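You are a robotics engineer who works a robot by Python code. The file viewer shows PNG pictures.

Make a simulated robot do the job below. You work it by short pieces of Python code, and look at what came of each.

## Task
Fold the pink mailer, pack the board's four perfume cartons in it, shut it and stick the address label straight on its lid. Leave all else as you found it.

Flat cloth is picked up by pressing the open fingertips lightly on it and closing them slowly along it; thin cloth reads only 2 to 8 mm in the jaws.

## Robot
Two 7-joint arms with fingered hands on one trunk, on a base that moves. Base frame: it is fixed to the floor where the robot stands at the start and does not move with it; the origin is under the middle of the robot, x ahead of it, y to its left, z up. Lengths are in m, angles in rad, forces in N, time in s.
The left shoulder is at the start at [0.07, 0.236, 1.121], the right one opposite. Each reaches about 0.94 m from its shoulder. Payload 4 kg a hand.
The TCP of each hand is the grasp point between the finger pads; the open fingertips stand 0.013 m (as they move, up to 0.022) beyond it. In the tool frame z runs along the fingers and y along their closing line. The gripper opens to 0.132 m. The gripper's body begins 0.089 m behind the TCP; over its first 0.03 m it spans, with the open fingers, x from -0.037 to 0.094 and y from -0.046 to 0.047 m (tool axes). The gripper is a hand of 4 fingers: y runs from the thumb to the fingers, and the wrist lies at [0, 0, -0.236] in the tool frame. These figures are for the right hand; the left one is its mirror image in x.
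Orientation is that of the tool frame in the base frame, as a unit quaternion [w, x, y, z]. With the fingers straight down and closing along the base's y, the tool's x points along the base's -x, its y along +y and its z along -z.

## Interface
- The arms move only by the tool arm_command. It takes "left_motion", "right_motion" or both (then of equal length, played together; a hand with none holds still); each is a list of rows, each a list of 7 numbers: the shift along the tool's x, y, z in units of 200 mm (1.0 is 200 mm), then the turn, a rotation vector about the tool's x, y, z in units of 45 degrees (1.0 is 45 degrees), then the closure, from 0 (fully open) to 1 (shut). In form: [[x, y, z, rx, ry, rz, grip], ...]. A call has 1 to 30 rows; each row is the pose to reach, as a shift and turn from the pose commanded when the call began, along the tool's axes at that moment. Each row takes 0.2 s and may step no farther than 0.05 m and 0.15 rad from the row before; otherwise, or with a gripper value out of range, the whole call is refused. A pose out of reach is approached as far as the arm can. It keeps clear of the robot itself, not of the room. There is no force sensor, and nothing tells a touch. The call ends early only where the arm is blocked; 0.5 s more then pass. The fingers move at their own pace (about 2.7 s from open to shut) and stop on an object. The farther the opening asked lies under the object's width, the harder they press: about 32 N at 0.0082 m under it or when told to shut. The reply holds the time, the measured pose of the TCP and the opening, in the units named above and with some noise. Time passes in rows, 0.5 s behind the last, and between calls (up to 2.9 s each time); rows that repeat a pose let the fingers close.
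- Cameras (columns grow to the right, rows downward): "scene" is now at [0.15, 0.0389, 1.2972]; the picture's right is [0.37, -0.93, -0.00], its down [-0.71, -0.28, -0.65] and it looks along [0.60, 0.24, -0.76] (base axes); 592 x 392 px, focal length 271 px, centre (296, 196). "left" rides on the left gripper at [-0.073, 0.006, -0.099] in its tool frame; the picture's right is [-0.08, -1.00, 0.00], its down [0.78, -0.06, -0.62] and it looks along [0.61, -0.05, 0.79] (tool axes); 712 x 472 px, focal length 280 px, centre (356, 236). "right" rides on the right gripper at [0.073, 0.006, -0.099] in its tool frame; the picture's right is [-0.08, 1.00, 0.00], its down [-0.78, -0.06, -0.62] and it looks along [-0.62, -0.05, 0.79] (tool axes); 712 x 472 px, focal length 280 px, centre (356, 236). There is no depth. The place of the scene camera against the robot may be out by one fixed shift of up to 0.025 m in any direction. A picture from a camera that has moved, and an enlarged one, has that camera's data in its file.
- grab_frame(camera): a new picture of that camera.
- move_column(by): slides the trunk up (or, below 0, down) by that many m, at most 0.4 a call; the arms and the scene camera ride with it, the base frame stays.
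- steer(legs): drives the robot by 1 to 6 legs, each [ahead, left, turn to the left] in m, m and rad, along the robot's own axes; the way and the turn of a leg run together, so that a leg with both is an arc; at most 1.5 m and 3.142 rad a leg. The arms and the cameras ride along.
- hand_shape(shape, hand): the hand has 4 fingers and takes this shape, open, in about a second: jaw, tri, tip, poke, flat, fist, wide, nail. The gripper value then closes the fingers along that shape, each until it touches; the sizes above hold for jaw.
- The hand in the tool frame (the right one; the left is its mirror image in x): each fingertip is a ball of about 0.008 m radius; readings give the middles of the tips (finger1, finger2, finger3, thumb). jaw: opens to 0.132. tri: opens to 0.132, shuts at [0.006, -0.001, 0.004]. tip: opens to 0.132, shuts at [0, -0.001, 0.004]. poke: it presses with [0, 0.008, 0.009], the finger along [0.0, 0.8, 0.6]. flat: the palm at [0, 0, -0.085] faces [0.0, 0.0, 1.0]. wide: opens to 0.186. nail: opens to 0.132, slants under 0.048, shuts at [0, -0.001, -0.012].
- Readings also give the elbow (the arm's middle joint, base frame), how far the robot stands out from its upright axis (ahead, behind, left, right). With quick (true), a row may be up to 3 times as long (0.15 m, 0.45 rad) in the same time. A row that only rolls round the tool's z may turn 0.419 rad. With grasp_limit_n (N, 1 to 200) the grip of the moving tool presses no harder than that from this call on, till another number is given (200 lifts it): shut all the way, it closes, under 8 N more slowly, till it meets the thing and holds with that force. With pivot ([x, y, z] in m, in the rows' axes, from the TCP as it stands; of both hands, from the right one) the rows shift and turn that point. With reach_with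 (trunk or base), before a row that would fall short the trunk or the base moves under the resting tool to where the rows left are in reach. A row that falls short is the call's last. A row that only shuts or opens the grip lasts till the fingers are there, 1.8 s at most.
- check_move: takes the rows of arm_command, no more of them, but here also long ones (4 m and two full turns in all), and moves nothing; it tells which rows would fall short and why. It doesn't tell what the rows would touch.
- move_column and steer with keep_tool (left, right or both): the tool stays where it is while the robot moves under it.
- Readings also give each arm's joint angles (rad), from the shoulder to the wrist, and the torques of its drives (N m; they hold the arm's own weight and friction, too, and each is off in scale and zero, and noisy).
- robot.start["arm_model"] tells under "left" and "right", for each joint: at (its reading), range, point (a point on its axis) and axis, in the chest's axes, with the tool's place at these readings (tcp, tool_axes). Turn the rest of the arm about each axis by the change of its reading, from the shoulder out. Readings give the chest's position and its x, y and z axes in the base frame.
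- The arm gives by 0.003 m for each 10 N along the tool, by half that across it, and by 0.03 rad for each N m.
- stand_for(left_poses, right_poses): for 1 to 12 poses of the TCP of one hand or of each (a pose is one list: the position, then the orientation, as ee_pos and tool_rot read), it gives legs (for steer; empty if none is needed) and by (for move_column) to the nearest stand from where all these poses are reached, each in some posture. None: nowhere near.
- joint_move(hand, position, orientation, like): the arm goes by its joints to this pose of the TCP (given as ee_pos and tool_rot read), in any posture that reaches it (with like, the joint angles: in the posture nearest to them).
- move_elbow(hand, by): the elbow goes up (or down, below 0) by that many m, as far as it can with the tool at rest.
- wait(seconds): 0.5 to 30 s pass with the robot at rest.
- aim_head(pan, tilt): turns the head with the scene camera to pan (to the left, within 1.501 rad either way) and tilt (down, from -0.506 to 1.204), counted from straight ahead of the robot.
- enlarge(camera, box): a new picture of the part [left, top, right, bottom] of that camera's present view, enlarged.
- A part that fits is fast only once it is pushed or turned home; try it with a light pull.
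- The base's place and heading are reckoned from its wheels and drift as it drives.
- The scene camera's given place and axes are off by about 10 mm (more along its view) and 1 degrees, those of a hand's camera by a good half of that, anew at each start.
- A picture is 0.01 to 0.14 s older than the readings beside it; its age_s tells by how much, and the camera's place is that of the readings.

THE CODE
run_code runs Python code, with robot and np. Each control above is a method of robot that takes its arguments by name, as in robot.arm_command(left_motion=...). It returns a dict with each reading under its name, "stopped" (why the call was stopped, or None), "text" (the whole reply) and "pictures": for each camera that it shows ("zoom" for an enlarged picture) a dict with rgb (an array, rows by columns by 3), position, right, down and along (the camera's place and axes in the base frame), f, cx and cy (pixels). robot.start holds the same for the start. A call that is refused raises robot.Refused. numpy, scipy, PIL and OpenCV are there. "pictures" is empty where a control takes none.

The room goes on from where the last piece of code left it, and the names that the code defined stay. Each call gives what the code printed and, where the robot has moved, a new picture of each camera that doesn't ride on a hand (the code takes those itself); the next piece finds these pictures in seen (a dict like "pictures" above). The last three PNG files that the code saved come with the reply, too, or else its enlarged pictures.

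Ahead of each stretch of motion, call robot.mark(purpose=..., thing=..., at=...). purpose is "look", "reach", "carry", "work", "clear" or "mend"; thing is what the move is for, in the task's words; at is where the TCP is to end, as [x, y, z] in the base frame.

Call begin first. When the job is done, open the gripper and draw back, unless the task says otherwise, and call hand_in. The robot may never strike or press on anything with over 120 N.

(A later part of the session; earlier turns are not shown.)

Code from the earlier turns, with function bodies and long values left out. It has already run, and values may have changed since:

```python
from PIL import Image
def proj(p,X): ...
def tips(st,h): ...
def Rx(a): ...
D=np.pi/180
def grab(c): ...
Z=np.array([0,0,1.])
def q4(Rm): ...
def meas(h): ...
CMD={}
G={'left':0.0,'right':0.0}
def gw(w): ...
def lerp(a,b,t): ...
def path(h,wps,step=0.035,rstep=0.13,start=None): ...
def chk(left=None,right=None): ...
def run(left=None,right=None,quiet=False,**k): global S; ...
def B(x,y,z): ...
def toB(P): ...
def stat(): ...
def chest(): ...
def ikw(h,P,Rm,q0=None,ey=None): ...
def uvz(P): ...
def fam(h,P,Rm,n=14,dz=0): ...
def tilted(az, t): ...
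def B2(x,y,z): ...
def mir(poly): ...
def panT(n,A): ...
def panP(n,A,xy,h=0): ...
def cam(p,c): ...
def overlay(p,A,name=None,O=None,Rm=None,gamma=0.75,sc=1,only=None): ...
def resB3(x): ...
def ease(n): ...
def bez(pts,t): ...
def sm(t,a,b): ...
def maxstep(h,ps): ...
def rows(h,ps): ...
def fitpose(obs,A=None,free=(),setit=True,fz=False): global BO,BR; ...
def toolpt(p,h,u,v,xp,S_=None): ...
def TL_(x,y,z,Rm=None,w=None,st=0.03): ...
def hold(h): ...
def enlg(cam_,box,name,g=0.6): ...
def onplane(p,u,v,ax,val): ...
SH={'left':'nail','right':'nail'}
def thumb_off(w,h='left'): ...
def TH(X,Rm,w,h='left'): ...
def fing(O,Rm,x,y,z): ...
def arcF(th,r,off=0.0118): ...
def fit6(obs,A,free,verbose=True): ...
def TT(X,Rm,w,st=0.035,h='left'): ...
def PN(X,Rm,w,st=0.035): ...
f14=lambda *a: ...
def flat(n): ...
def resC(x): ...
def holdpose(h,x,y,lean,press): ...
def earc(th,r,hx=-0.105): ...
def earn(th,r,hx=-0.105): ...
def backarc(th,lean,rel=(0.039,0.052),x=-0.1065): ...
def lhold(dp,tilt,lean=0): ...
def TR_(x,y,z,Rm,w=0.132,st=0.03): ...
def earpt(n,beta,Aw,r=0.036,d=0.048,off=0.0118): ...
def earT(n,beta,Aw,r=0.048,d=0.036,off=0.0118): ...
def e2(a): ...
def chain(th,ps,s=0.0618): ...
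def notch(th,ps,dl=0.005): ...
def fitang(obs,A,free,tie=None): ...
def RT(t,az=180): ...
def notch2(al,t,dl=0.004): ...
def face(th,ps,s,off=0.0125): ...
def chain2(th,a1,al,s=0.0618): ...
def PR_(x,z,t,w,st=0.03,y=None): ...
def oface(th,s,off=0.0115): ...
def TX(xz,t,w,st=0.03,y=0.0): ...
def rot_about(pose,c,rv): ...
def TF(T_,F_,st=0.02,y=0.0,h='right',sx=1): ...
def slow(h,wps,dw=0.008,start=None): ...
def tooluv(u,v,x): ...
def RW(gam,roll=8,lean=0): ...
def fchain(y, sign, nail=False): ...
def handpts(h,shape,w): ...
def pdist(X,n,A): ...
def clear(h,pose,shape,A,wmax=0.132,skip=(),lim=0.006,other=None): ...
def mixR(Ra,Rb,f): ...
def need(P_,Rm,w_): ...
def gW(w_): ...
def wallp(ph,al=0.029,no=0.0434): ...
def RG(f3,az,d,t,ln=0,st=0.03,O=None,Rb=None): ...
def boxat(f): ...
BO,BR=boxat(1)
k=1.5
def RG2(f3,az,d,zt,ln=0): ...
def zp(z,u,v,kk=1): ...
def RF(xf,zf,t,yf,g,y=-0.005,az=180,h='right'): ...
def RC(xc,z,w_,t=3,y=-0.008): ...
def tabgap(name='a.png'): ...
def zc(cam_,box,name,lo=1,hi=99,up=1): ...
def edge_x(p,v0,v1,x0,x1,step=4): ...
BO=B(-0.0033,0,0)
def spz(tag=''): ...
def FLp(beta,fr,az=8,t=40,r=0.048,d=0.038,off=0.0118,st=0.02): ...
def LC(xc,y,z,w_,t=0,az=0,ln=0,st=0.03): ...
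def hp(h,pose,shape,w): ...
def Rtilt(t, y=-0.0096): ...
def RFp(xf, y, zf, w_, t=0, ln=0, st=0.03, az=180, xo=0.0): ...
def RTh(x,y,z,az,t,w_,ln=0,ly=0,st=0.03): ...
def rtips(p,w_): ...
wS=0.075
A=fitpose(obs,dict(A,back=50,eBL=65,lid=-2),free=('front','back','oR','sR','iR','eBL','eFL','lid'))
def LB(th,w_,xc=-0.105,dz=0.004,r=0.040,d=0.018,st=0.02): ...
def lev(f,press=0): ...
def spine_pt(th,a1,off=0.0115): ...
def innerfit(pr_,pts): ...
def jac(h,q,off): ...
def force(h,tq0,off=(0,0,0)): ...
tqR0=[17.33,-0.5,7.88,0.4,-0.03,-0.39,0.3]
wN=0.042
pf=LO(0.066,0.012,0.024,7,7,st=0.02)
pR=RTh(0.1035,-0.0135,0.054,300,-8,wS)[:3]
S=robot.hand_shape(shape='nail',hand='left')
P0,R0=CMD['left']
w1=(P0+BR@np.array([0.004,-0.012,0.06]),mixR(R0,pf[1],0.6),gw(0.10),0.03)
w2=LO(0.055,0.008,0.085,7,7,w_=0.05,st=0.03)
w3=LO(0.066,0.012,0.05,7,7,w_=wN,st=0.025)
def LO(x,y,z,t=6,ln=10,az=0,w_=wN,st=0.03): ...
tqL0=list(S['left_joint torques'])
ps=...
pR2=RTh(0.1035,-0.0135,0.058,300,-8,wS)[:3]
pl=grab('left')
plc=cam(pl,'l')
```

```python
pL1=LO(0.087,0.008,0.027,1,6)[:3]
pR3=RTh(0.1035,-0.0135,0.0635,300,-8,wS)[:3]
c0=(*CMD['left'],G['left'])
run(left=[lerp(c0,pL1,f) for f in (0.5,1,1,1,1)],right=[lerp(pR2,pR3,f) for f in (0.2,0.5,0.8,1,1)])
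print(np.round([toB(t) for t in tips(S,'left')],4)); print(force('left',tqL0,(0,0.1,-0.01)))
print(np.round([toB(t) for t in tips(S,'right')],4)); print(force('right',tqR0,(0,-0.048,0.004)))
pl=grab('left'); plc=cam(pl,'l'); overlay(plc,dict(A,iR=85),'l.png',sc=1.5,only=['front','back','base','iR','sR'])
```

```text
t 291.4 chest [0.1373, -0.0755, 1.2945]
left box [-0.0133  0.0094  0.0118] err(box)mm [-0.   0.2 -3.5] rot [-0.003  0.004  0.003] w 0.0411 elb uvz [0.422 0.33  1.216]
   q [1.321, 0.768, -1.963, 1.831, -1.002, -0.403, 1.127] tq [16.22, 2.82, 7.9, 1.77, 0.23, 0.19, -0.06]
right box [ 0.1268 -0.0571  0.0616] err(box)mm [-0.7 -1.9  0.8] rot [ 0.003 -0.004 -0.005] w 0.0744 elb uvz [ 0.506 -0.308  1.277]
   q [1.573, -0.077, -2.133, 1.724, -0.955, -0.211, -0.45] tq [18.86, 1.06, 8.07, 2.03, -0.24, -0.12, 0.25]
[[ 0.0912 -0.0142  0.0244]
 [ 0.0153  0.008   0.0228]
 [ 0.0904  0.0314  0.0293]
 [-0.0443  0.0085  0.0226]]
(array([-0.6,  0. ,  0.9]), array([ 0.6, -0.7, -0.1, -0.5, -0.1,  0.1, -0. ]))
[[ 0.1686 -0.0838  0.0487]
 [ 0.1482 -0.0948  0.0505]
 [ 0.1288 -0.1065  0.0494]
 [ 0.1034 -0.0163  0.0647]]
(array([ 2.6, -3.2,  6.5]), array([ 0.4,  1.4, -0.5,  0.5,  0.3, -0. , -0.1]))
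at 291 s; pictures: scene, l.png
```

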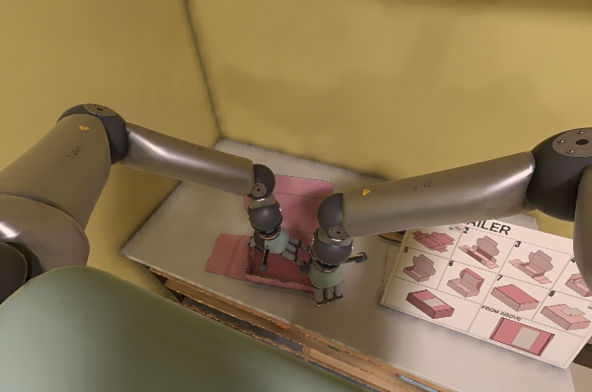

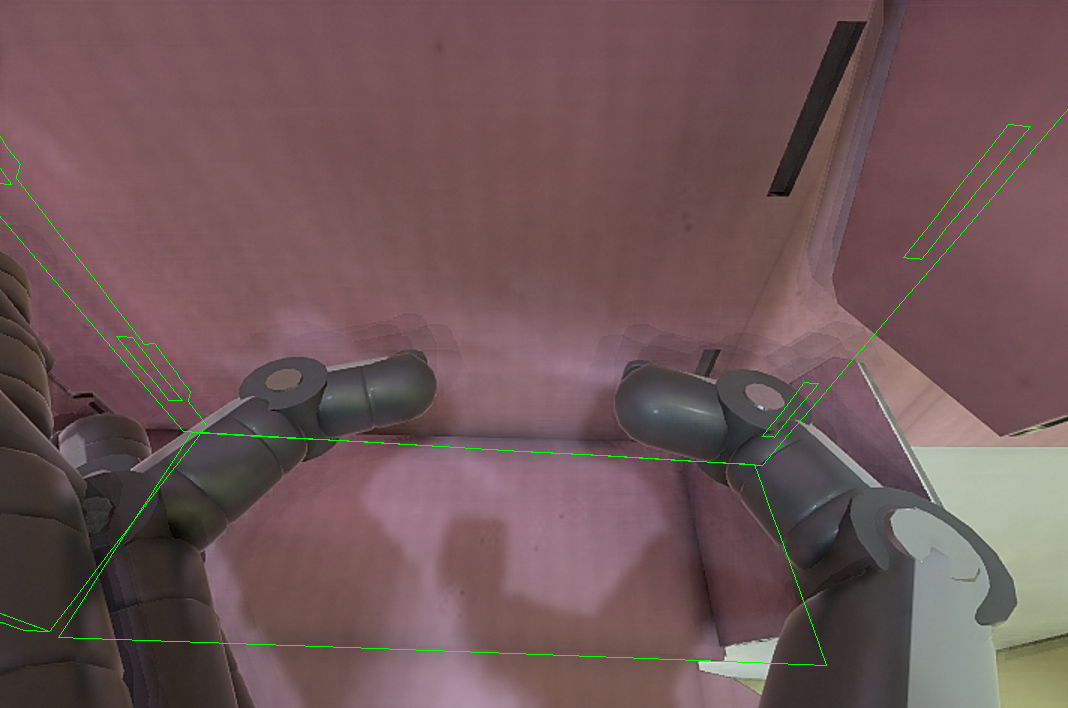

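```python
pr=grab('right'); prc=cam(pr,'r'); Image.fromarray(np.clip((pr['rgb']/255.)**0.6*255,0,255).astype(np.uint8)).resize((1068,708),Image.BICUBIC).save('r.png')
psn=enlg('scene',[205,190,375,320],'s.png',0.7)
pz=enlg('left',[0,220,120,310],'z0.png',0.6)
```

```text
at 291 s; pictures: r.png, s.png, z0.png
```

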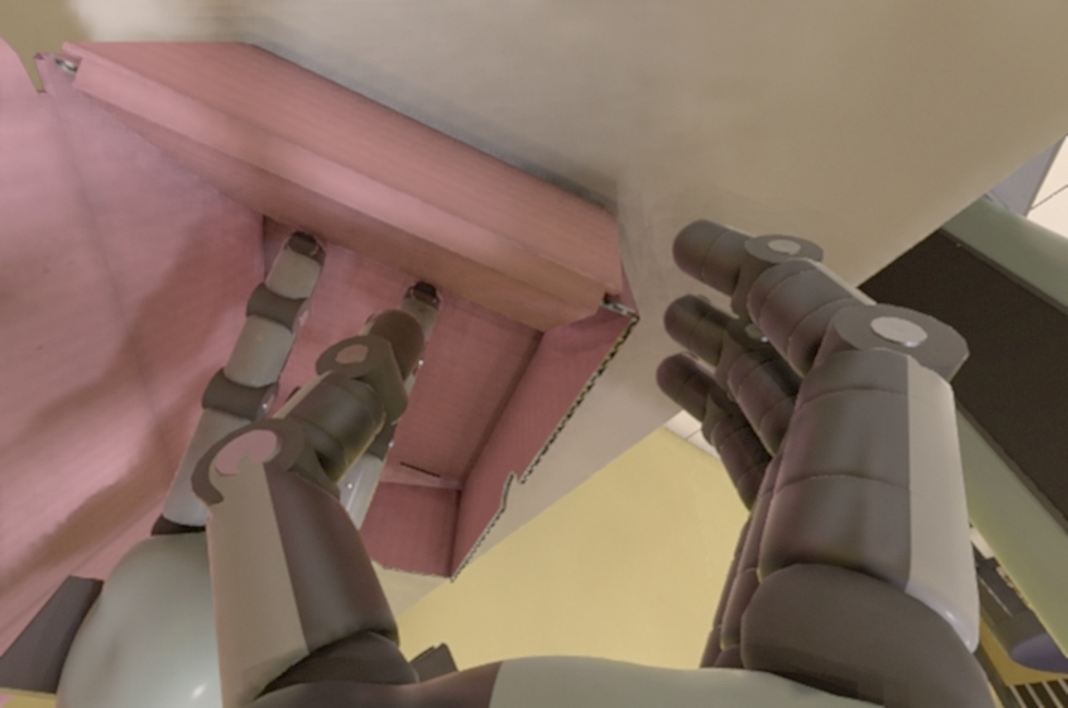

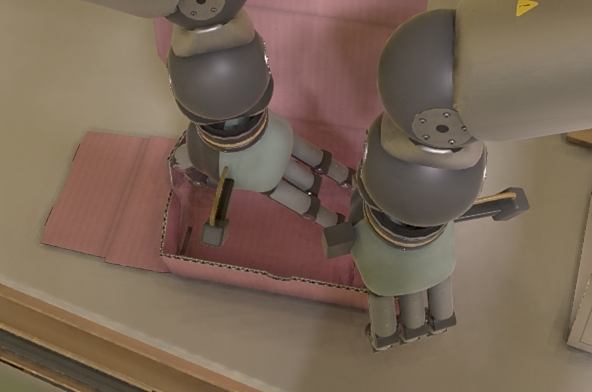

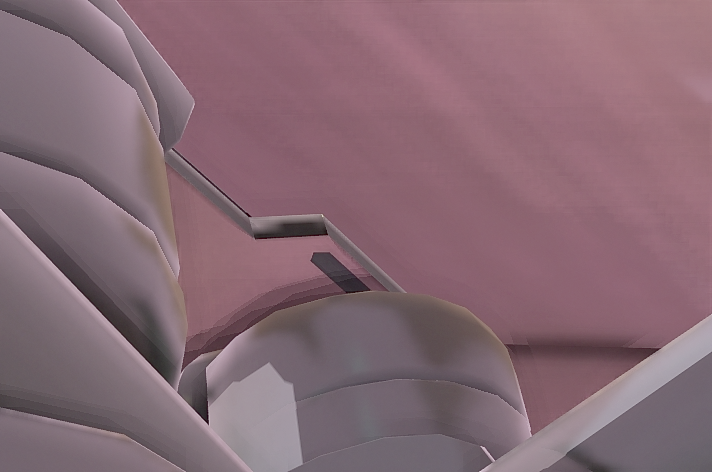

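```python
obs=[(('oR',(0.170,-0.0697)),prc,620/k,293/k),('wFR',prc,636/k,316/k),(('oR',(0.109,-0.0697)),prc,614/k,215/k),(('oR',(0.109,0.0697)),prc,250/k,45/k),(('oR',(0.170,0.0697)),prc,66/k,46/k),
 (('iR',(0.177,0.0657)),prc,76/k,86/k),('iFR',prc,541/k,332/k),('iBR',prc,263/k,213/k),('hR',prc,40/k,90/k),('wFL',prc,453/k,579/k),
 (('base',(-0.1015,-0.0505)),plc,851/k,22/k),(('base',(-0.1015,-0.0225)),plc,779/k,196/k),(('base',(-0.1015,0.0225)),plc,711/k,351/k),('hL',plc,724/k,660/k)]
A=fitpose(obs,dict(A,oR=75,sR=70,iR=80,back=78,front=78),free=('front','back','oR','sR','iR'))
overlay(prc,A,'r.png',sc=1.5,only=['front','back','base','oR','sR','iR','fR']); overlay(plc,A,'l.png',sc=1.5,only=['front','back','base','iR','eBL','eFL'])
print(np.round([toB(t) for t in tips(S,'left')],4)); print(np.round([toB(t) for t in tips(S,'right')],4))
print(np.round(panP('iR',A,[(0.176,0),(0.2402,0)]),4),np.round(panP('oR',A,[(0.170,0)]),4))
```

```text
pose uvz [0.543 0.049 0.753] yaw rel table 11.5 shift(box) [35.5 -3.9 -0. ] {'front': 82.3, 'back': 81.4, 'oR': 88.5, 'sR': 85.2, 'iR': 50.0} res mm [0.5 1.5 0.5 1.2 1.7 3.7 1.5 6.4 2.2 1.4 0.9 0.8 1.8 4.2]
[[ 0.0548 -0.0146  0.0244]
 [-0.0191  0.0133  0.0228]
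 [ 0.0575  0.031   0.0293]
 [-0.0785  0.0184  0.0226]]
[[ 0.1267 -0.0898  0.0487]
 [ 0.1055 -0.0993  0.0505]
 [ 0.0853 -0.1095  0.0494]
 [ 0.0668 -0.0176  0.0647]]
[[0.1035 0.     0.0629]
 [0.057  0.     0.0186]] [[0.1094 0.     0.0622]]
at 291 s; pictures: r.png, l.png
```

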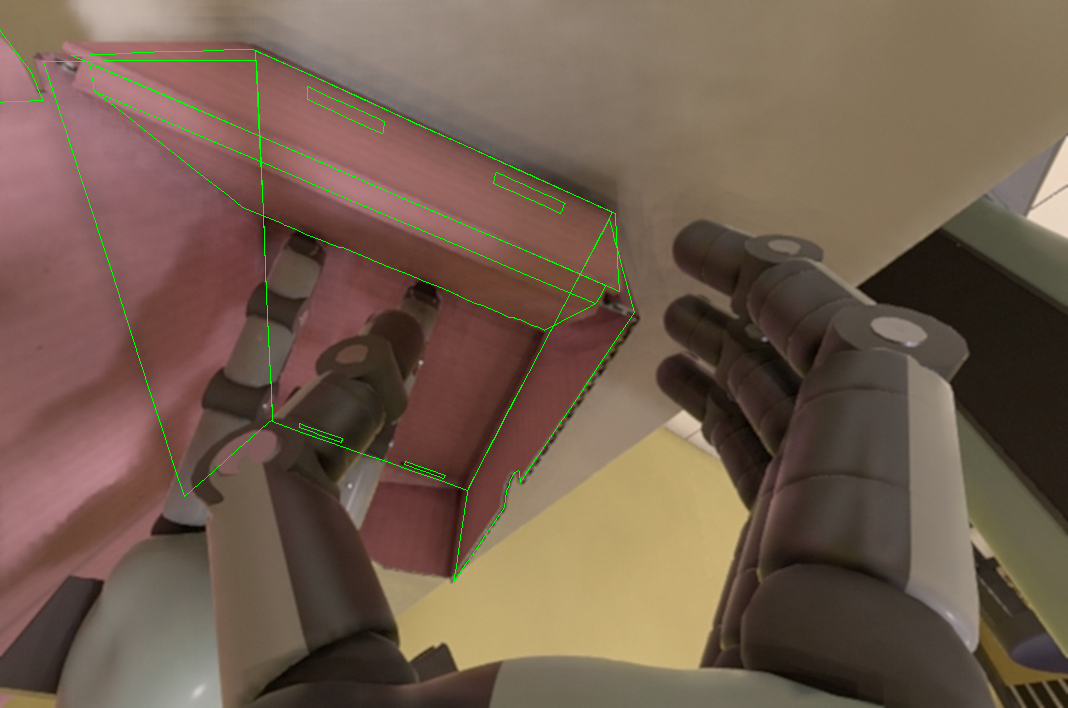

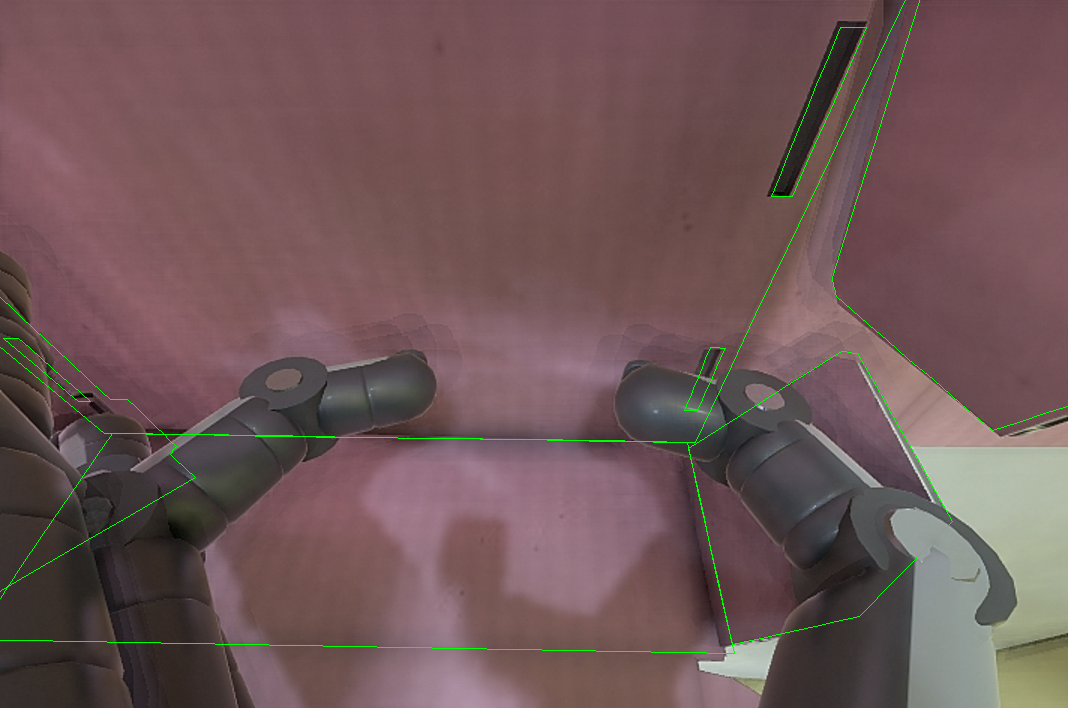

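```python
pz=enlg('right',[0,10,110,90],'z0.png',0.55); pz1=enlg('right',[345,160,445,240],'z1.png',0.55)
for a1 in (60,75,90):
    A_=dict(A,sR=a1,iR=A['sR']+A['iR']-a1)
    print(a1,np.round(proj(cam(pz,'r'),BO+panP('sR',A_,[(0.170,0.0657),(0.176,0.0657)],-0.003)@BR.T),1).tolist(),np.round(proj(cam(pz1,'r'),BO+panP('sR',A_,[(0.170,-0.0657),(0.176,-0.0657)],-0.003)@BR.T),1).tolist())
print(toB(cam(pz,'r')['position']))
```

```text
60 [[302.3, 161.6], [276.3, 267.2]] [[419.3, 178.3], [382.9, 262.7]]
75 [[300.6, 176.3], [303.0, 290.6]] [[414.2, 189.3], [374.2, 269.3]]
90 [[302.7, 191.8], [332.1, 306.3]] [[408.8, 199.5], [368.0, 269.7]]
[ 0.1594 -0.0413  0.1633]
at 291 s; pictures: z0.png, z1.png
```

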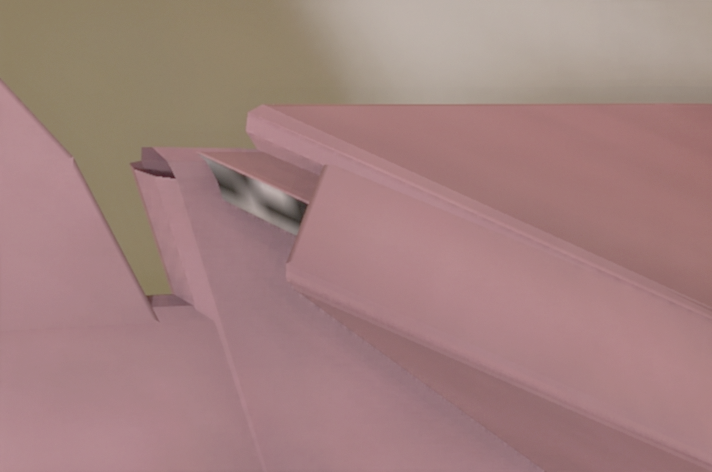

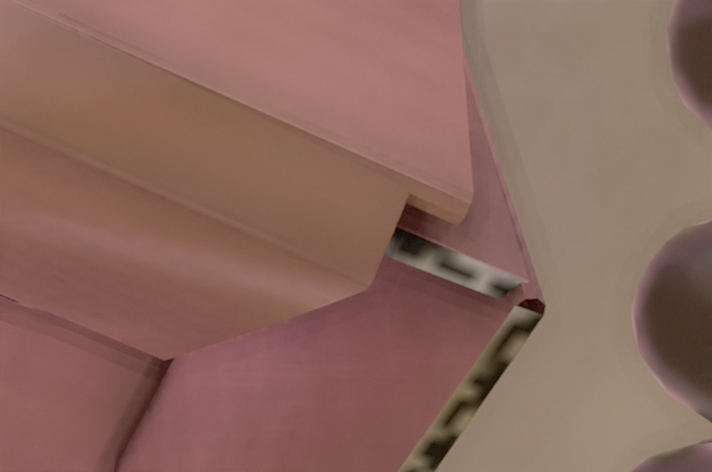

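```python
A.update(sR=57,iR=80,oR=87,eBL=63,eFL=82)
cB=B(0,0.0687,-0.0015)
hov=LC(-0.113,0.028,0.095,0.10,0,0,10)
robot.mark(purpose='mend',thing='pink mailer: back-left ear and right double wall',at=[float(x) for x in LB(81,0.0)[0]])
P0,R0=CMD['left']
psl=path('left',[(P0+BR@np.array([-0.012,0,0.03]),R0,gw(0.045),0.02),(P0+BR@np.array([-0.03,0.002,0.07]),R0,gw(0.07),0.025),hov])
yP=0.008; lnP=5
def TFl(T_,F_,st=0.02,y=None,ln=None):
    y=yP if y is None else y; ln=lnP if ln is None else ln
    T_=np.array(T_);F_=np.array(F_); v=F_-T_; d=np.linalg.norm(v); t=np.arctan2(v[1],-v[0])/D; w_=d-0.0185
    Rm=BR@Rx(ln*D)@tilted(180,t); return (TH(B(T_[0],y,T_[1]),Rm,w_,'right'),Rm,gw(w_),st)
P0,R0=CMD['right']
rh=TFl((0.140,0.088),(0.058,0.092),0.03,y=-0.005)
psr=path('right',[(P0+BR@np.array([0.008,0,0.034]),R0,G['right'],0.02),(0.5*(P0+rh[0])+np.array([0,0,0.035]),mixR(R0,rh[1],0.5),gw(0.07),0.03),rh],rstep=0.14)
n=max(len(psl),len(psr)); print(len(psl),len(psr))
pl_=psl+[psl[-1]]*(n-len(psl)); pr_=psr+[psr[-1]]*(n-len(psr))
for a,b in zip(pl_,pr_): print(clear('left',a,'nail',A,other=('right',b,'jaw',0.132)),clear('right',b,'jaw',A))
```

```text
8 18
[] []
[('eBL', 'th1', 5)] []
[] []
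[] []
[] []
[] []
[] []
[] []
[] []
[] []
[] []
[] []
[] []
[] []
[] []
[] []
[] []
[] []
at 291 s; pictures: none, as the robot has not moved
```

```python
psr=path('right',[(P0+BR@np.array([0.008,0,0.034]),mixR(R0,rh[1],0.05),G['right'],0.02),(0.5*(P0+rh[0])+np.array([0,0,0.035]),mixR(R0,rh[1],0.5),gw(0.07),0.03),rh],rstep=0.148)
run(left=psl,right=psr,quiet=True)
S=robot.hand_shape(shape='jaw',hand='left'); SH['left']='jaw'; G['left']=0.0
stat()
pr=grab('right'); prc=cam(pr,'r'); overlay(prc,A,'r.png',sc=1.5,only=['front','back','base','oR','sR','iR','fR'])
pl=grab('left'); plc=cam(pl,'l'); overlay(plc,A,'l.png',sc=1.5)
```

```text
t 296.5 chest [0.1374, -0.0749, 1.2928]
left box [-0.114   0.0275  0.0957] err(box)mm [-1.   0.4 -4.2] rot [-0.001  0.005  0.001] w 0.1309 elb uvz [0.375 0.387 1.269]
   q [1.511, 1.005, -1.958, 2.061, -1.134, -0.394, 1.206] tq [14.4, 1.55, 7.91, 0.97, 0.09, -0.01, -0.1]
right box [ 0.0961 -0.0065  0.0944] err(box)mm [-1.9 -1.   0.3] rot [ 0.    -0.002 -0.004] w 0.0639 elb uvz [ 0.507 -0.341  1.236]
   q [1.429, 0.021, -1.815, 1.534, -1.246, -0.208, 1.297] tq [19.62, -1.25, 8.57, 1.55, -0.06, -0.01, 0.24]
at 296 s; pictures: scene, r.png, l.png
```

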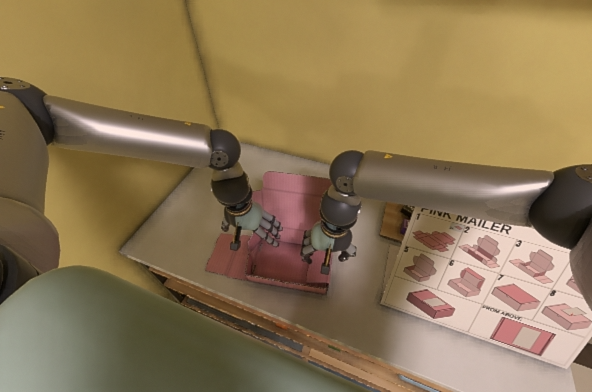

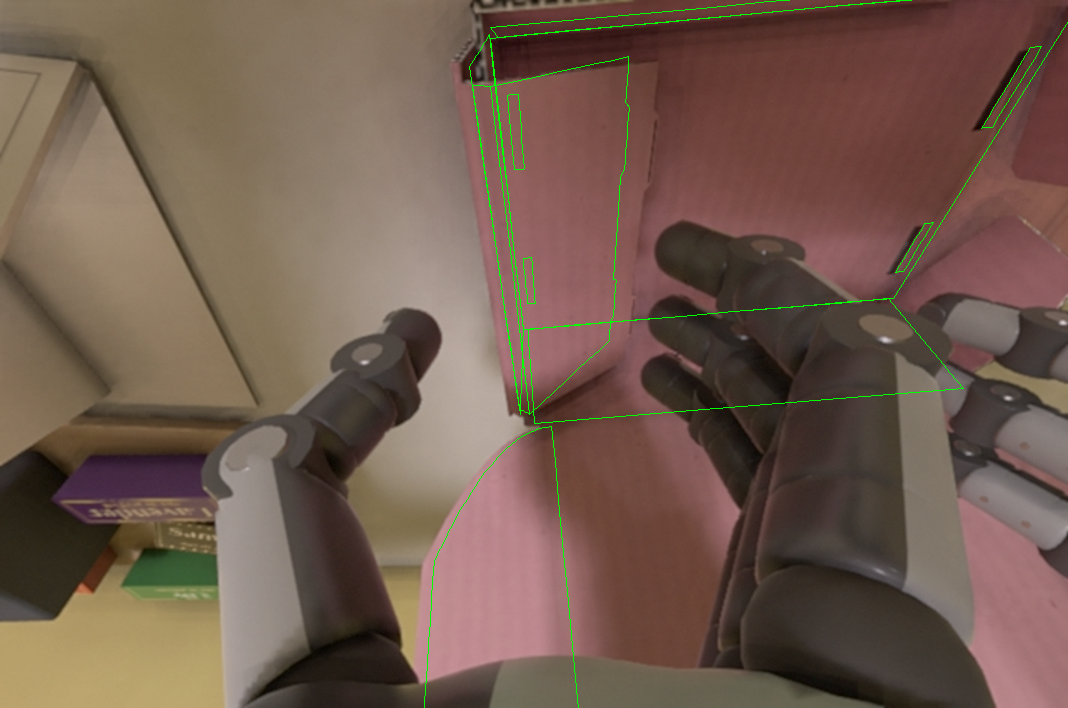

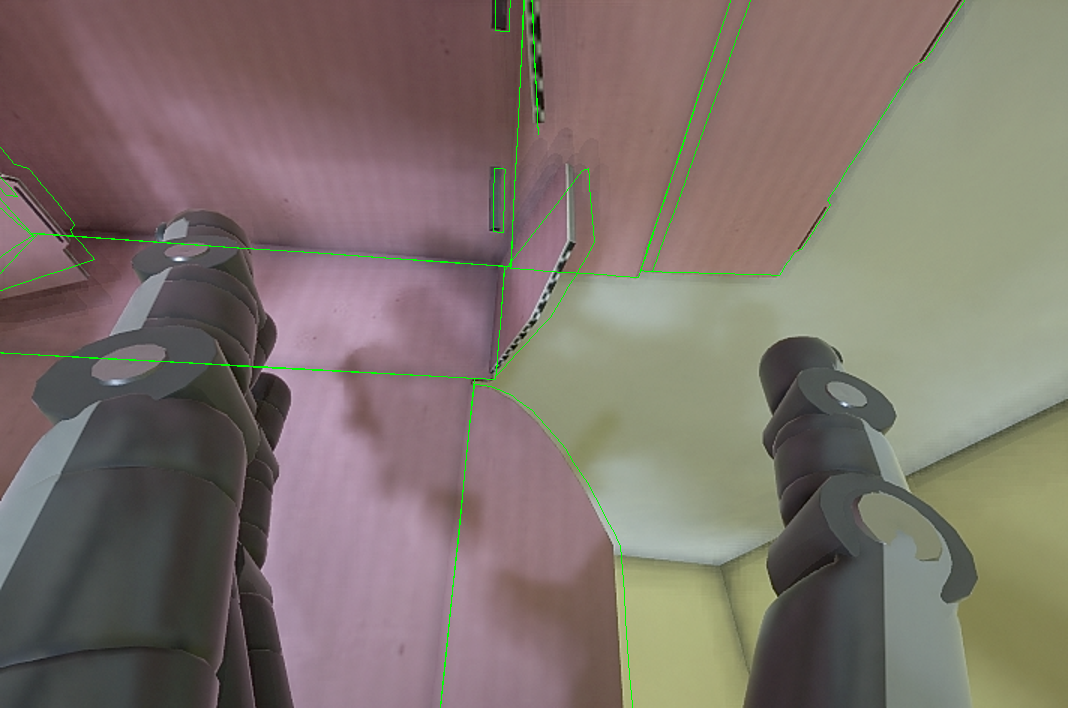

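```python
obs=[('iFR',prc,657/k,63/k),('iBR',prc,627/k,363/k),(('oR',(0.170,-0.0697)),prc,458/k,62/k),(('oR',(0.170,0.0697)),prc,513/k,412/k),('wFR',prc,478/k,6/k),('hR',prc,546/k,425/k),
 (('base',(-0.1015,-0.0505)),prc,1029/k,47/k),(('base',(-0.1015,-0.0225)),prc,980/k,129/k),(('base',(-0.1015,0.0505)),prc,894/k,272/k),
 (('base',(-0.1015,-0.0225)),plc,501/k,31/k),(('base',(-0.1015,0.0225)),plc,497/k,168/k),(('base',(-0.1015,0.0505)),plc,496/k,231/k),('iBL',plc,780/k,276/k),('hL',plc,474/k,380/k),('eBL1',plc,572/k,244/k),('iBR',plc,88/k,278/k)]
A=fitpose(obs,A,free=('front','back','oR','iR','eBL'))
cB=B(0,0.0687,-0.0015); th=A['back']
g1=LB(th,0.062,-0.112,st=0.025); g2=LB(th,0.012,-0.105)
psl=slow('left',[g1,g2],dw=0.011)
print([clear('left',p,'jaw',A) for p in psl])
```

```text
pose uvz [0.543 0.047 0.753] yaw rel table 11.5 shift(box) [ 1.5 -0.1 -0. ] {'front': 78.4, 'back': 79.2, 'oR': 85.3, 'iR': 65.5, 'eBL': 68.6} res mm [0.9 2.7 1.2 1.3 0.7 0.3 1.  1.5 1.1 1.1 0.7 0.5 1.9 0.6 0.1 1.8]
[[], [], [], [], [], [], [], [], [('eBL', 'th2', 5)], [('eBL', 'th2', -1)], [('eBL', 'th2', -6)], [('eBL', 'th2', -11)]]
at 296 s; pictures: none, as the robot has not moved
```

```python
gc=LB(th,0.0,-0.105)[:3]
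run(left=psl+[gc]*6,grasp_limit_n=200,quiet=True)
print(np.round([toB(t) for t in tips(S,'left')],4),S['left_grip_width'])
Pm,Rmm=meas('left'); e0=CMD['left'][0]-Pm
def lev(f,press=0):
    p=rot_about((Pm,CMD['left'][1],1.0),cB,(90.5-th)*f*D*BR[:,0]); return (p[0]+e0-Z*press,p[1],1.0)
ps=[lev(0)]+[lev(f,0.008*f*f) for f in ease(6)]+[lev(1,0.011)]
robot.mark(purpose='work',thing='pink mailer: stand back wall upright by its ear',at=[float(x) for x in ps[-1][0]])
run(left=ps)
print(np.round([toB(t) for t in tips(S,'left')],4))
A.update(back=90,eBL=90)
pr=grab('right'); prc=cam(pr,'r'); overlay(prc,A,'r.png',sc=1.5,only=['front','back','base','oR','sR','iR','fR'])
pl=grab('left'); plc=cam(pl,'l'); overlay(plc,A,'l.png',sc=1.5,only=['front','back','base','oL','iL','fL'])
```

```text
[[-0.1021  0.0103  0.0202]
 [-0.0998  0.0331  0.0224]
 [-0.0996  0.0557  0.0254]
 [-0.1146  0.0324  0.0236]] 0.0005
t 302.7 chest [0.1349, -0.0774, 1.2929]
left box [-0.1035  0.0271  0.0198] err(box)mm [1.5 0.  5.9] rot [-0.002 -0.001  0.004] w 0.0017 elb uvz [0.38  0.376 1.22 ]
   q [1.311, 0.955, -2.047, 2.002, -0.796, -0.731, 1.068] tq [4.76, 1.49, 1.11, -0.4, -0.23, 1.32, -0.11]
right box [ 0.094  -0.0078  0.095 ] err(box)mm [-2.5 -2.4  0.9] rot [ 0.    -0.002 -0.004] w 0.0639 elb uvz [ 0.504 -0.339  1.234]
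   q [1.428, 0.019, -1.817, 1.527, -1.244, -0.206, 1.292] tq [19.4, -1.71, 7.74, 1.68, 0.04, 0.05, 0.23]
[[-0.0987  0.0063  0.0096]
 [-0.0979  0.0281  0.0161]
 [-0.097   0.0504  0.0242]
 [-0.1114  0.0278  0.0163]]
at 303 s; pictures: scene, r.png, l.png
```

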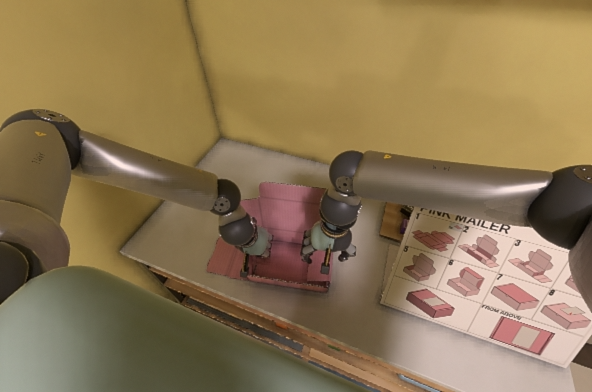

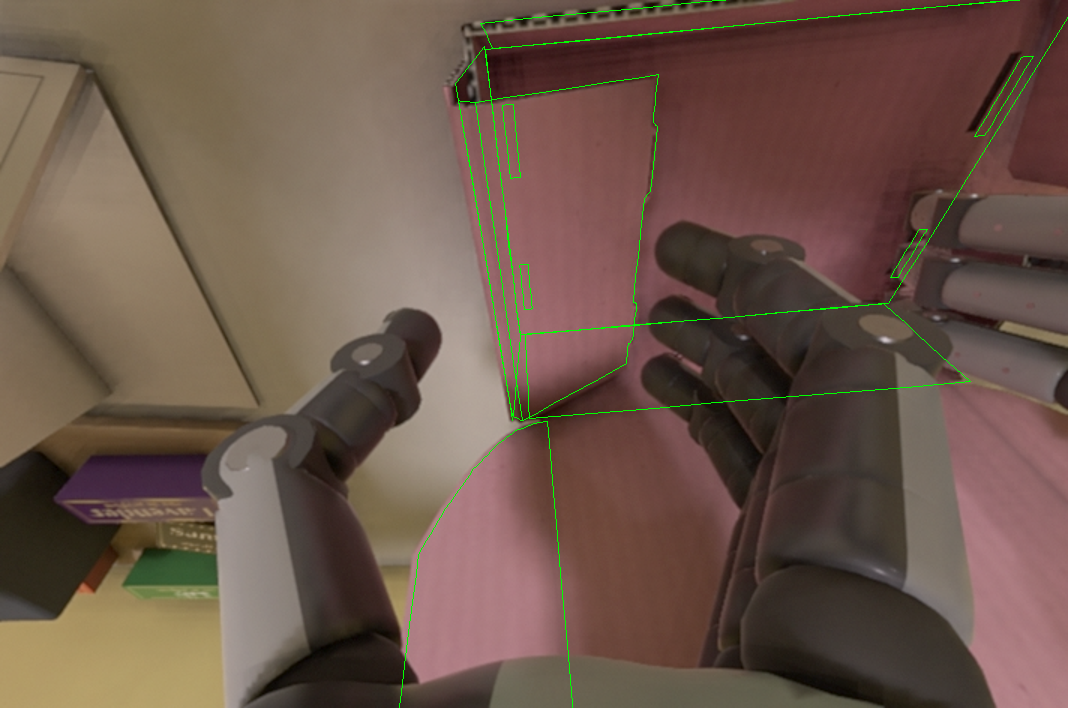

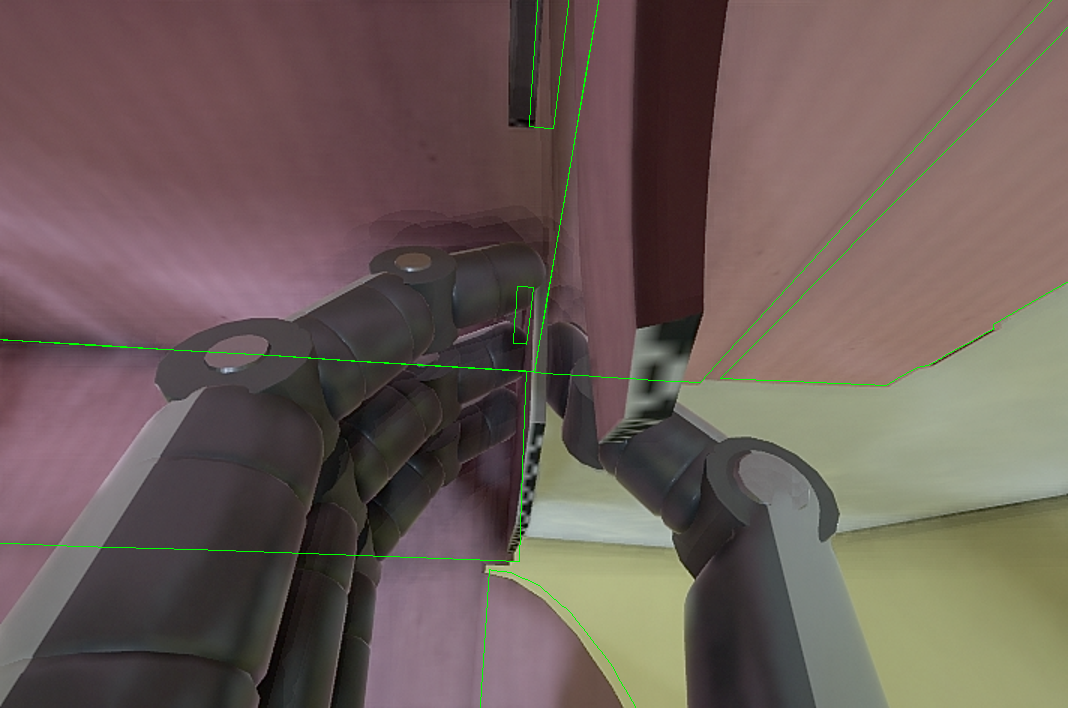

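```python
obs=[('iFR',prc,657/k,77/k),('iBR',prc,627/k,366/k),(('oR',(0.170,-0.0697)),prc,451/k,88/k),(('oR',(0.170,0.0697)),prc,513/k,419/k),('wFR',prc,469/k,31/k),('hR',prc,546/k,422/k),
 (('base',(-0.1015,-0.0505)),prc,1019/k,53/k),(('base',(-0.1015,-0.0225)),prc,972/k,132/k),
 (('base',(-0.1015,-0.0225)),plc,522/k,126/k),('iBL',plc,888/k,385/k),('hL',plc,486/k,566/k),(('oL',(-0.170,0.0697)),plc,700/k,382/k)]
A=fitpose(obs,A,free=('front','back','oR','iR'))
from scipy.optimize import brentq
def f3pose(xz,yf,ythumb,az=112,t=-12,ln=-10,st=0.01):
    def ty(d):
        p=RG((xz[0],yf,xz[1]),az,d,t,ln); return toB(p[0]+p[1]@thumb_off(d-0.0185,'right'))[1]-ythumb
    d=brentq(ty,0.02,0.15); return RG((xz[0],yf,xz[1]),az,d,t,ln,st)
def rollpt(ph,s=0.046,off=0.0095):
    C=np.array([np.interp(ph,[0,20,40,62],[0.1018,0.1035,0.106,0.109]),np.interp(ph,[0,62],[0.062,0.065])])
    return C+s*np.array([-np.sin(ph*D),-np.cos(ph*D)])+off*np.array([-np.cos(ph*D),np.sin(ph*D)])
q=S['right_joint angles']; Lnow=('left',(*meas('left'),1),'jaw',0.132)
for ph,t in ((62,0),(40,-6),(20,-10),(8,-12),(0,-12)):
    p=f3pose(rollpt(ph),-0.018,-0.0815,t=t); w_=(1-p[2])*0.132; q,ep,er,pts=ikw('right',p[0],p[1],q)
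    print(ph,round(w_,3),rtips(p,w_).tolist(),np.round(q,2),round(ep,4))
    print('   ',clear('right',p[:3],'jaw',dict(A,front=87.5,oR=89,sR=70,iR=180-ph-69),other=Lnow))
```

```text
pose uvz [0.543 0.045 0.753] yaw rel table 12.0 shift(box) [ 2.3 -0.1  0. ] {'front': 78.8, 'back': 87.1, 'oR': 86.7, 'iR': 62.7} res mm [0.4 0.2 0.1 1.5 0.2 2.1 1.2 1.5 1.7 1.3 1.5 1. ]
62 0.041 [[0.0219, -0.0352, 0.0444], [0.0429, -0.0266, 0.0481], [0.0639, -0.018, 0.0518], [0.0646, -0.0815, 0.0529]] [ 1.42 -0.34 -2.02  1.25 -1.32 -0.03  2.59] 0.0
    [('front', 'th2', -3), ('iR', 'f3_2', -4)]
40 0.041 [[0.0272, -0.0352, 0.0274], [0.0482, -0.0266, 0.0311], [0.0692, -0.018, 0.0348], [0.0687, -0.0815, 0.0421]] [ 1.37 -0.4  -2.05  1.05 -1.37  0.06  2.47] 0.0
    [('front', 'th2', -2), ('iR', 'f3_2', -4), ('hand', 'cam', 'palm', 13)]
20 0.042 [[0.0368, -0.0352, 0.0156], [0.0578, -0.0266, 0.0193], [0.0788, -0.018, 0.023], [0.0777, -0.0815, 0.0344]] [ 1.27 -0.4  -1.96  0.89 -1.47 -0.    2.33] 0.0013
    [('front', 'th2', -2), ('iR', 'f3_2', -2)]
8 0.042 [[0.0447, -0.0352, 0.0108], [0.0657, -0.0266, 0.0145], [0.0867, -0.018, 0.0182], [0.0851, -0.0815, 0.0317]] [ 1.27 -0.4  -1.98  0.87 -1.47  0.03  2.31] 0.0023
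    [('base', 'f1_2', 3), ('front', 'th2', -2), ('iR', 'f3_2', -1), ('table', 'f1_2', 6)]
0 0.042 [[0.0503, -0.0352, 0.0086], [0.0713, -0.0266, 0.0123], [0.0923, -0.018, 0.016], [0.0908, -0.0815, 0.0295]] [ 1.27 -0.4  -1.99  0.86 -1.47  0.04  2.3 ] 0.0014
    [('base', 'f1_2', 1), ('front', 'th2', -2), ('eFR', 'f3_2', 5), ('iR', 'f3_2', 0), ('table', 'f1_2', 4)]
at 303 s; pictures: none, as the robot has not moved
```

```python
yF=-0.016
p_top=f3pose((0.062,0.088),yF,-0.102,az=116,t=0,ln=0,st=0.03)
p_dn=f3pose((0.062,0.058),yF,-0.100,az=114,t=2,ln=0,st=0.016)
p_in=f3pose((0.0635,0.054),yF,-0.0825,az=113,t=2,ln=0,st=0.008)
roll=[f3pose(rollpt(ph,0.044),yF,yt,az=113,t=t,ln=0,st=0.007) for ph,t,yt in ((52,-2,-0.0822),(40,-5,-0.0818),(28,-8,-0.0815),(16,-9,-0.0813),(8,-9,-0.0813))]
psA=slow('right',[p_top,p_dn,p_in],dw=0.006); psB=path('right',roll,start=psA[-1])
for p in psA: print(clear('right',p,'jaw',A,other=Lnow),end=' ')
print(); print(rtips(psB[-1],(1-psB[-1][2])*0.132).tolist(),clear('right',psB[-1],'jaw',dict(A,front=87.5,oR=89,sR=70,iR=103),other=Lnow))
print(len(psA),len(psB)); chk(right=psA+psB)
```

```text
[] [] [] [] [] [] [] [] [] [] [('iR', 'f3_2', 2)] [('front', 'th2', 2), ('iR', 'f3_2', 1)] [('front', 'th2', -2), ('iR', 'f3_2', 0)] [('front', 'th2', -6), ('iR', 'f3_2', -1)] [('front', 'th2', -10), ('iR', 'f3_2', -2)] 
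[[0.0446, -0.034, 0.0201], [0.0658, -0.025, 0.0201], [0.0869, -0.016, 0.0201], [0.0897, -0.0813, 0.0308]] [('front', 'th2', -2), ('iR', 'f3_2', -1)]
15 9
every row is in reach
right fingertips at the last pose, as now bent (base frame): [[0.486, 0.205, 0.772], [0.505, 0.193, 0.772], [0.524, 0.18, 0.772], [0.462, 0.125, 0.786]]
at 303 s; pictures: scene
```

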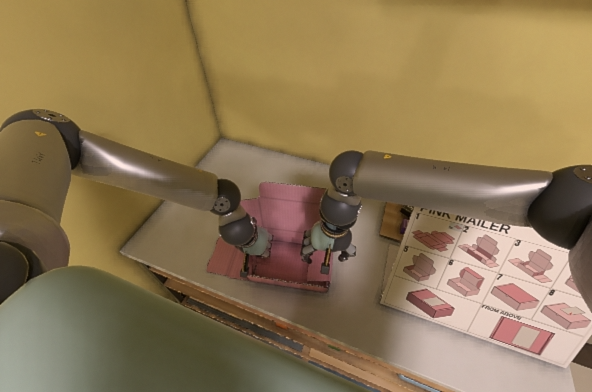

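```python
p_top=f3pose((0.062,0.086),yF-0.019,-0.101,az=118,t=0,ln=0,st=0.03)
p_dn=f3pose((0.062,0.060),yF-0.018,-0.100,az=114,t=2,ln=0,st=0.016)
psA=slow('right',[p_top,p_dn,p_in],dw=0.006)
print([clear('right',p,'jaw',A,other=Lnow) for p in psA])
robot.mark(purpose='work',thing='pink mailer: front wall in, roll the right inner wall down',at=[float(x) for x in psB[-1][0]])
run(right=psA)
print(np.round([toB(t) for t in tips(S,'right')],4))
tqR0=list(S['right_joint torques'])
A.update(front=87)
pr=grab('right'); prc=cam(pr,'r'); overlay(prc,A,'r.png',sc=1.5,only=['front','back','base','oR','sR','iR','fR'])
```

```text
[[], [], [], [], [], [], [], [], [], [], [('iR', 'f3_2', 4)], [('front', 'th2', 1), ('iR', 'f3_2', 2)], [('front', 'th2', -5), ('iR', 'f3_2', 0)], [('front', 'th2', -10), ('iR', 'f3_2', -2)]]
t 306.7 chest [0.1352, -0.0766, 1.2957]
left box [-0.1056  0.0282  0.02  ] err(box)mm [1.4 0.1 6.1] rot [-0.006 -0.     0.006] w 0.0016 elb uvz [0.379 0.377 1.221]
   q [1.306, 0.951, -2.047, 1.991, -0.789, -0.728, 1.063] tq [6.33, 2.18, 1.53, -0.06, -0.36, 0.96, -0.17]
right box [ 0.0539 -0.0528  0.0579] err(box)mm [-0.2 -0.1 -0.1] rot [ 0.004 -0.005 -0.003] w 0.0441 elb uvz [ 0.495 -0.29   1.223]
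   q [1.388, -0.131, -1.92, 1.464, -1.215, -0.182, 2.557] tq [18.71, -2.09, 7.77, 1.43, 0.06, -0.21, 0.23]
[[ 0.0208 -0.0332  0.0536]
 [ 0.0425 -0.0251  0.0542]
 [ 0.0634 -0.0177  0.0537]
 [ 0.066  -0.0819  0.0523]]
at 307 s; pictures: scene, r.png
```

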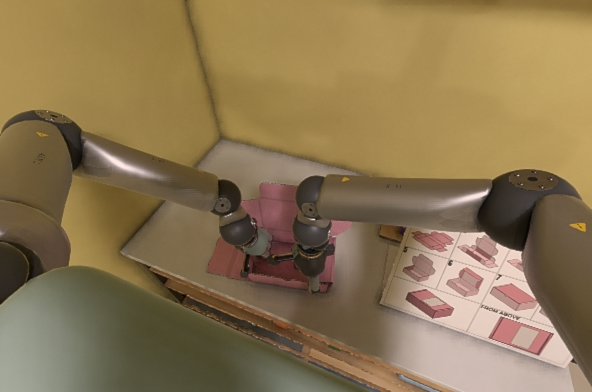

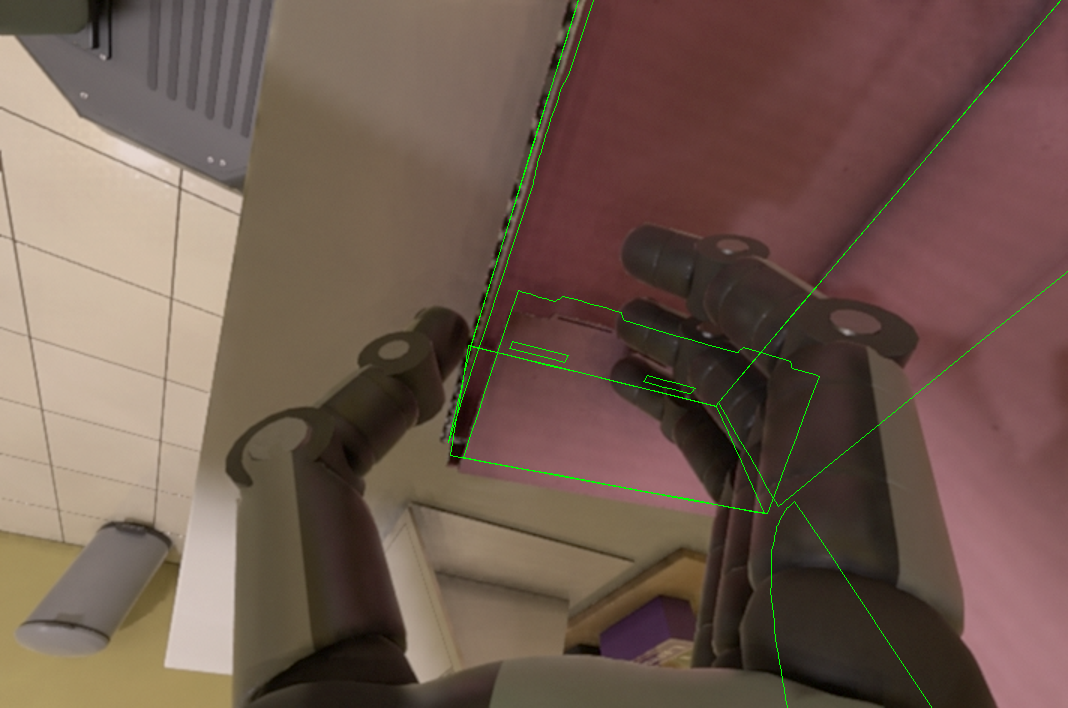

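```python
roll=[f3pose(rollpt(ph,0.044),yF+0.001,yt+0.001,az=113,t=t,ln=0,st=0.007) for ph,t,yt in ((52,-2,-0.0822),(40,-5,-0.0818),(28,-8,-0.0815),(16,-9,-0.0813),(8,-9,-0.0813))]
g_=G['right']; roll=[(p[0],p[1],g_,p[3]) for p in roll]
psB=path('right',roll)
run(right=psB)
print(np.round([toB(t) for t in tips(S,'right')],4)); print(force('right',tqR0,(-0.023,0.03,0.005)))
A.update(sR=70,iR=102,oR=90)
pr=grab('right'); prc=cam(pr,'r'); overlay(prc,A,'r.png',sc=1.5,only=['front','back','base','oR','sR','iR','fR'])
pz=enlg('right',[290,170,470,330],'z0.png',0.55)
```

```text
t 309.0 chest [0.1352, -0.0763, 1.2956]
left box [-0.1056  0.0282  0.02  ] err(box)mm [1.4 0.1 6.1] rot [-0.006 -0.     0.006] w 0.0016 elb uvz [0.379 0.377 1.221]
   q [1.306, 0.949, -2.047, 1.991, -0.789, -0.728, 1.063] tq [6.12, 2.07, 1.16, -0.38, -0.33, 0.95, -0.19]
right box [ 0.0756 -0.0511  0.0298] err(box)mm [-1.4 -0.7  0.1] rot [ 0.     0.001 -0.001] w 0.0437 elb uvz [ 0.483 -0.266  1.205]
   q [1.337, -0.202, -1.962, 1.189, -1.278, 0.023, 2.377] tq [20.05, -1.56, 6.48, 0.62, -0.74, -0.34, 0.33]
[[ 0.043  -0.0329  0.0198]
 [ 0.0645 -0.0246  0.0204]
 [ 0.0857 -0.0152  0.0199]
 [ 0.088  -0.0805  0.0311]]
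(array([ 2.6, -0. ,  1.6]), array([ 0.5, -0.8, -0.6, -0.3,  0. ,  0.1,  0. ]))
at 309 s; pictures: scene, r.png, z0.png
```

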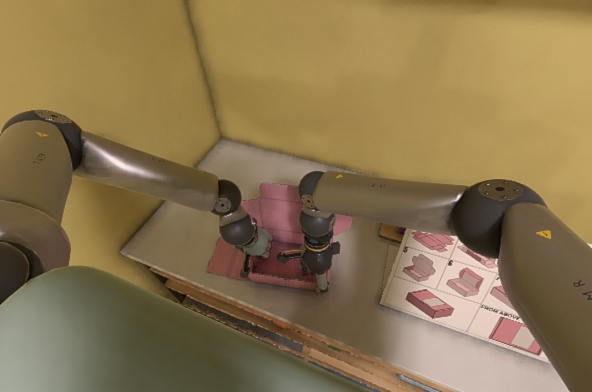

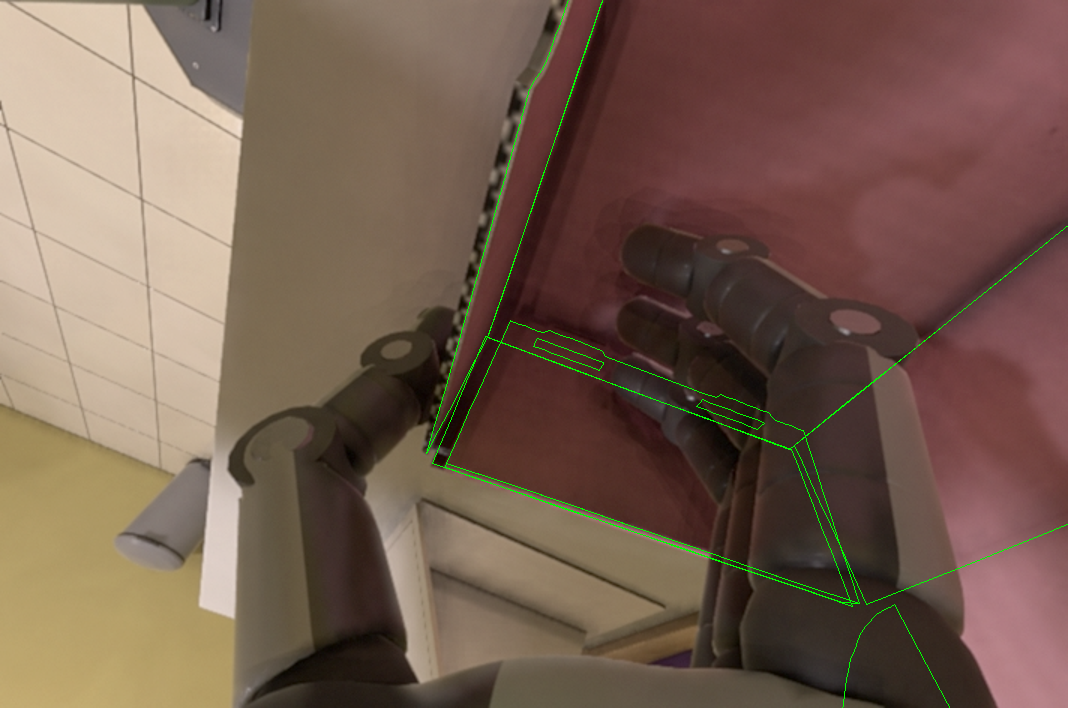

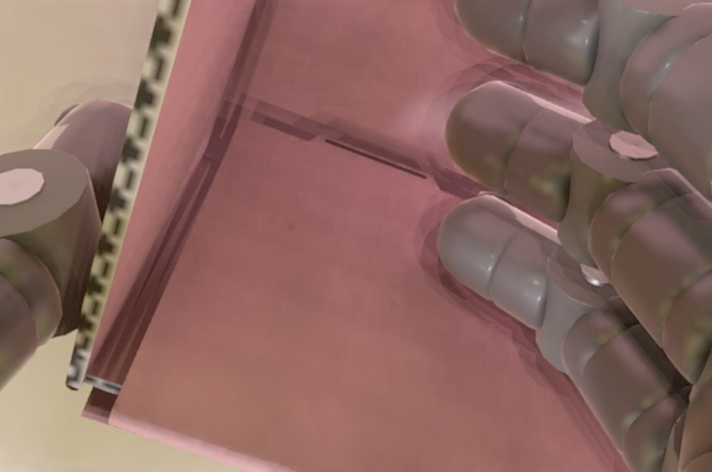

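```python
def f3g(x,z,st=0.003,t=-9): 
    p=f3pose((x,z),yF+0.001,-0.0803,az=113,t=t,ln=0,st=st); return (p[0],p[1],g_,st)
ps=path('right',[f3g(0.092,0.019),f3g(0.097,0.018)])
run(right=ps+[ps[-1]])
print(np.round([toB(t) for t in tips(S,'right')],4)); print(force('right',tqR0,(-0.023,0.03,0.005)))
pz=enlg('right',[320,200,420,270],'z0.png',0.55)
pz1=enlg('right',[270,260,370,330],'z1.png',0.55)
```

```text
t 310.5 chest [0.1351, -0.0762, 1.2957]
left box [-0.1056  0.0282  0.02  ] err(box)mm [1.4 0.1 6.1] rot [-0.004 -0.001  0.006] w 0.0016 elb uvz [0.379 0.377 1.221]
   q [1.306, 0.949, -2.047, 1.991, -0.789, -0.728, 1.063] tq [6.19, 2.49, 0.85, -0.37, -0.48, 0.9, -0.1]
right box [ 0.0853 -0.0509  0.0288] err(box)mm [-1.7 -0.6  1.2] rot [0.    0.004 0.003] w 0.0446 elb uvz [ 0.488 -0.272  1.205]
   q [1.337, -0.176, -1.96, 1.213, -1.272, 0.014, 2.372] tq [19.78, -1.41, 5.46, 0.44, -1.15, -0.18, 0.29]
[[ 0.0526 -0.0328  0.0189]
 [ 0.0742 -0.0245  0.0194]
 [ 0.0953 -0.0149  0.0189]
 [ 0.0979 -0.0808  0.0292]]
(array([ 3.6, -0.8,  0.7]), array([ 0.8, -1.1, -0.9, -0.6, -0. ,  0.2, -0.1]))
at 311 s; pictures: scene, z0.png, z1.png
```

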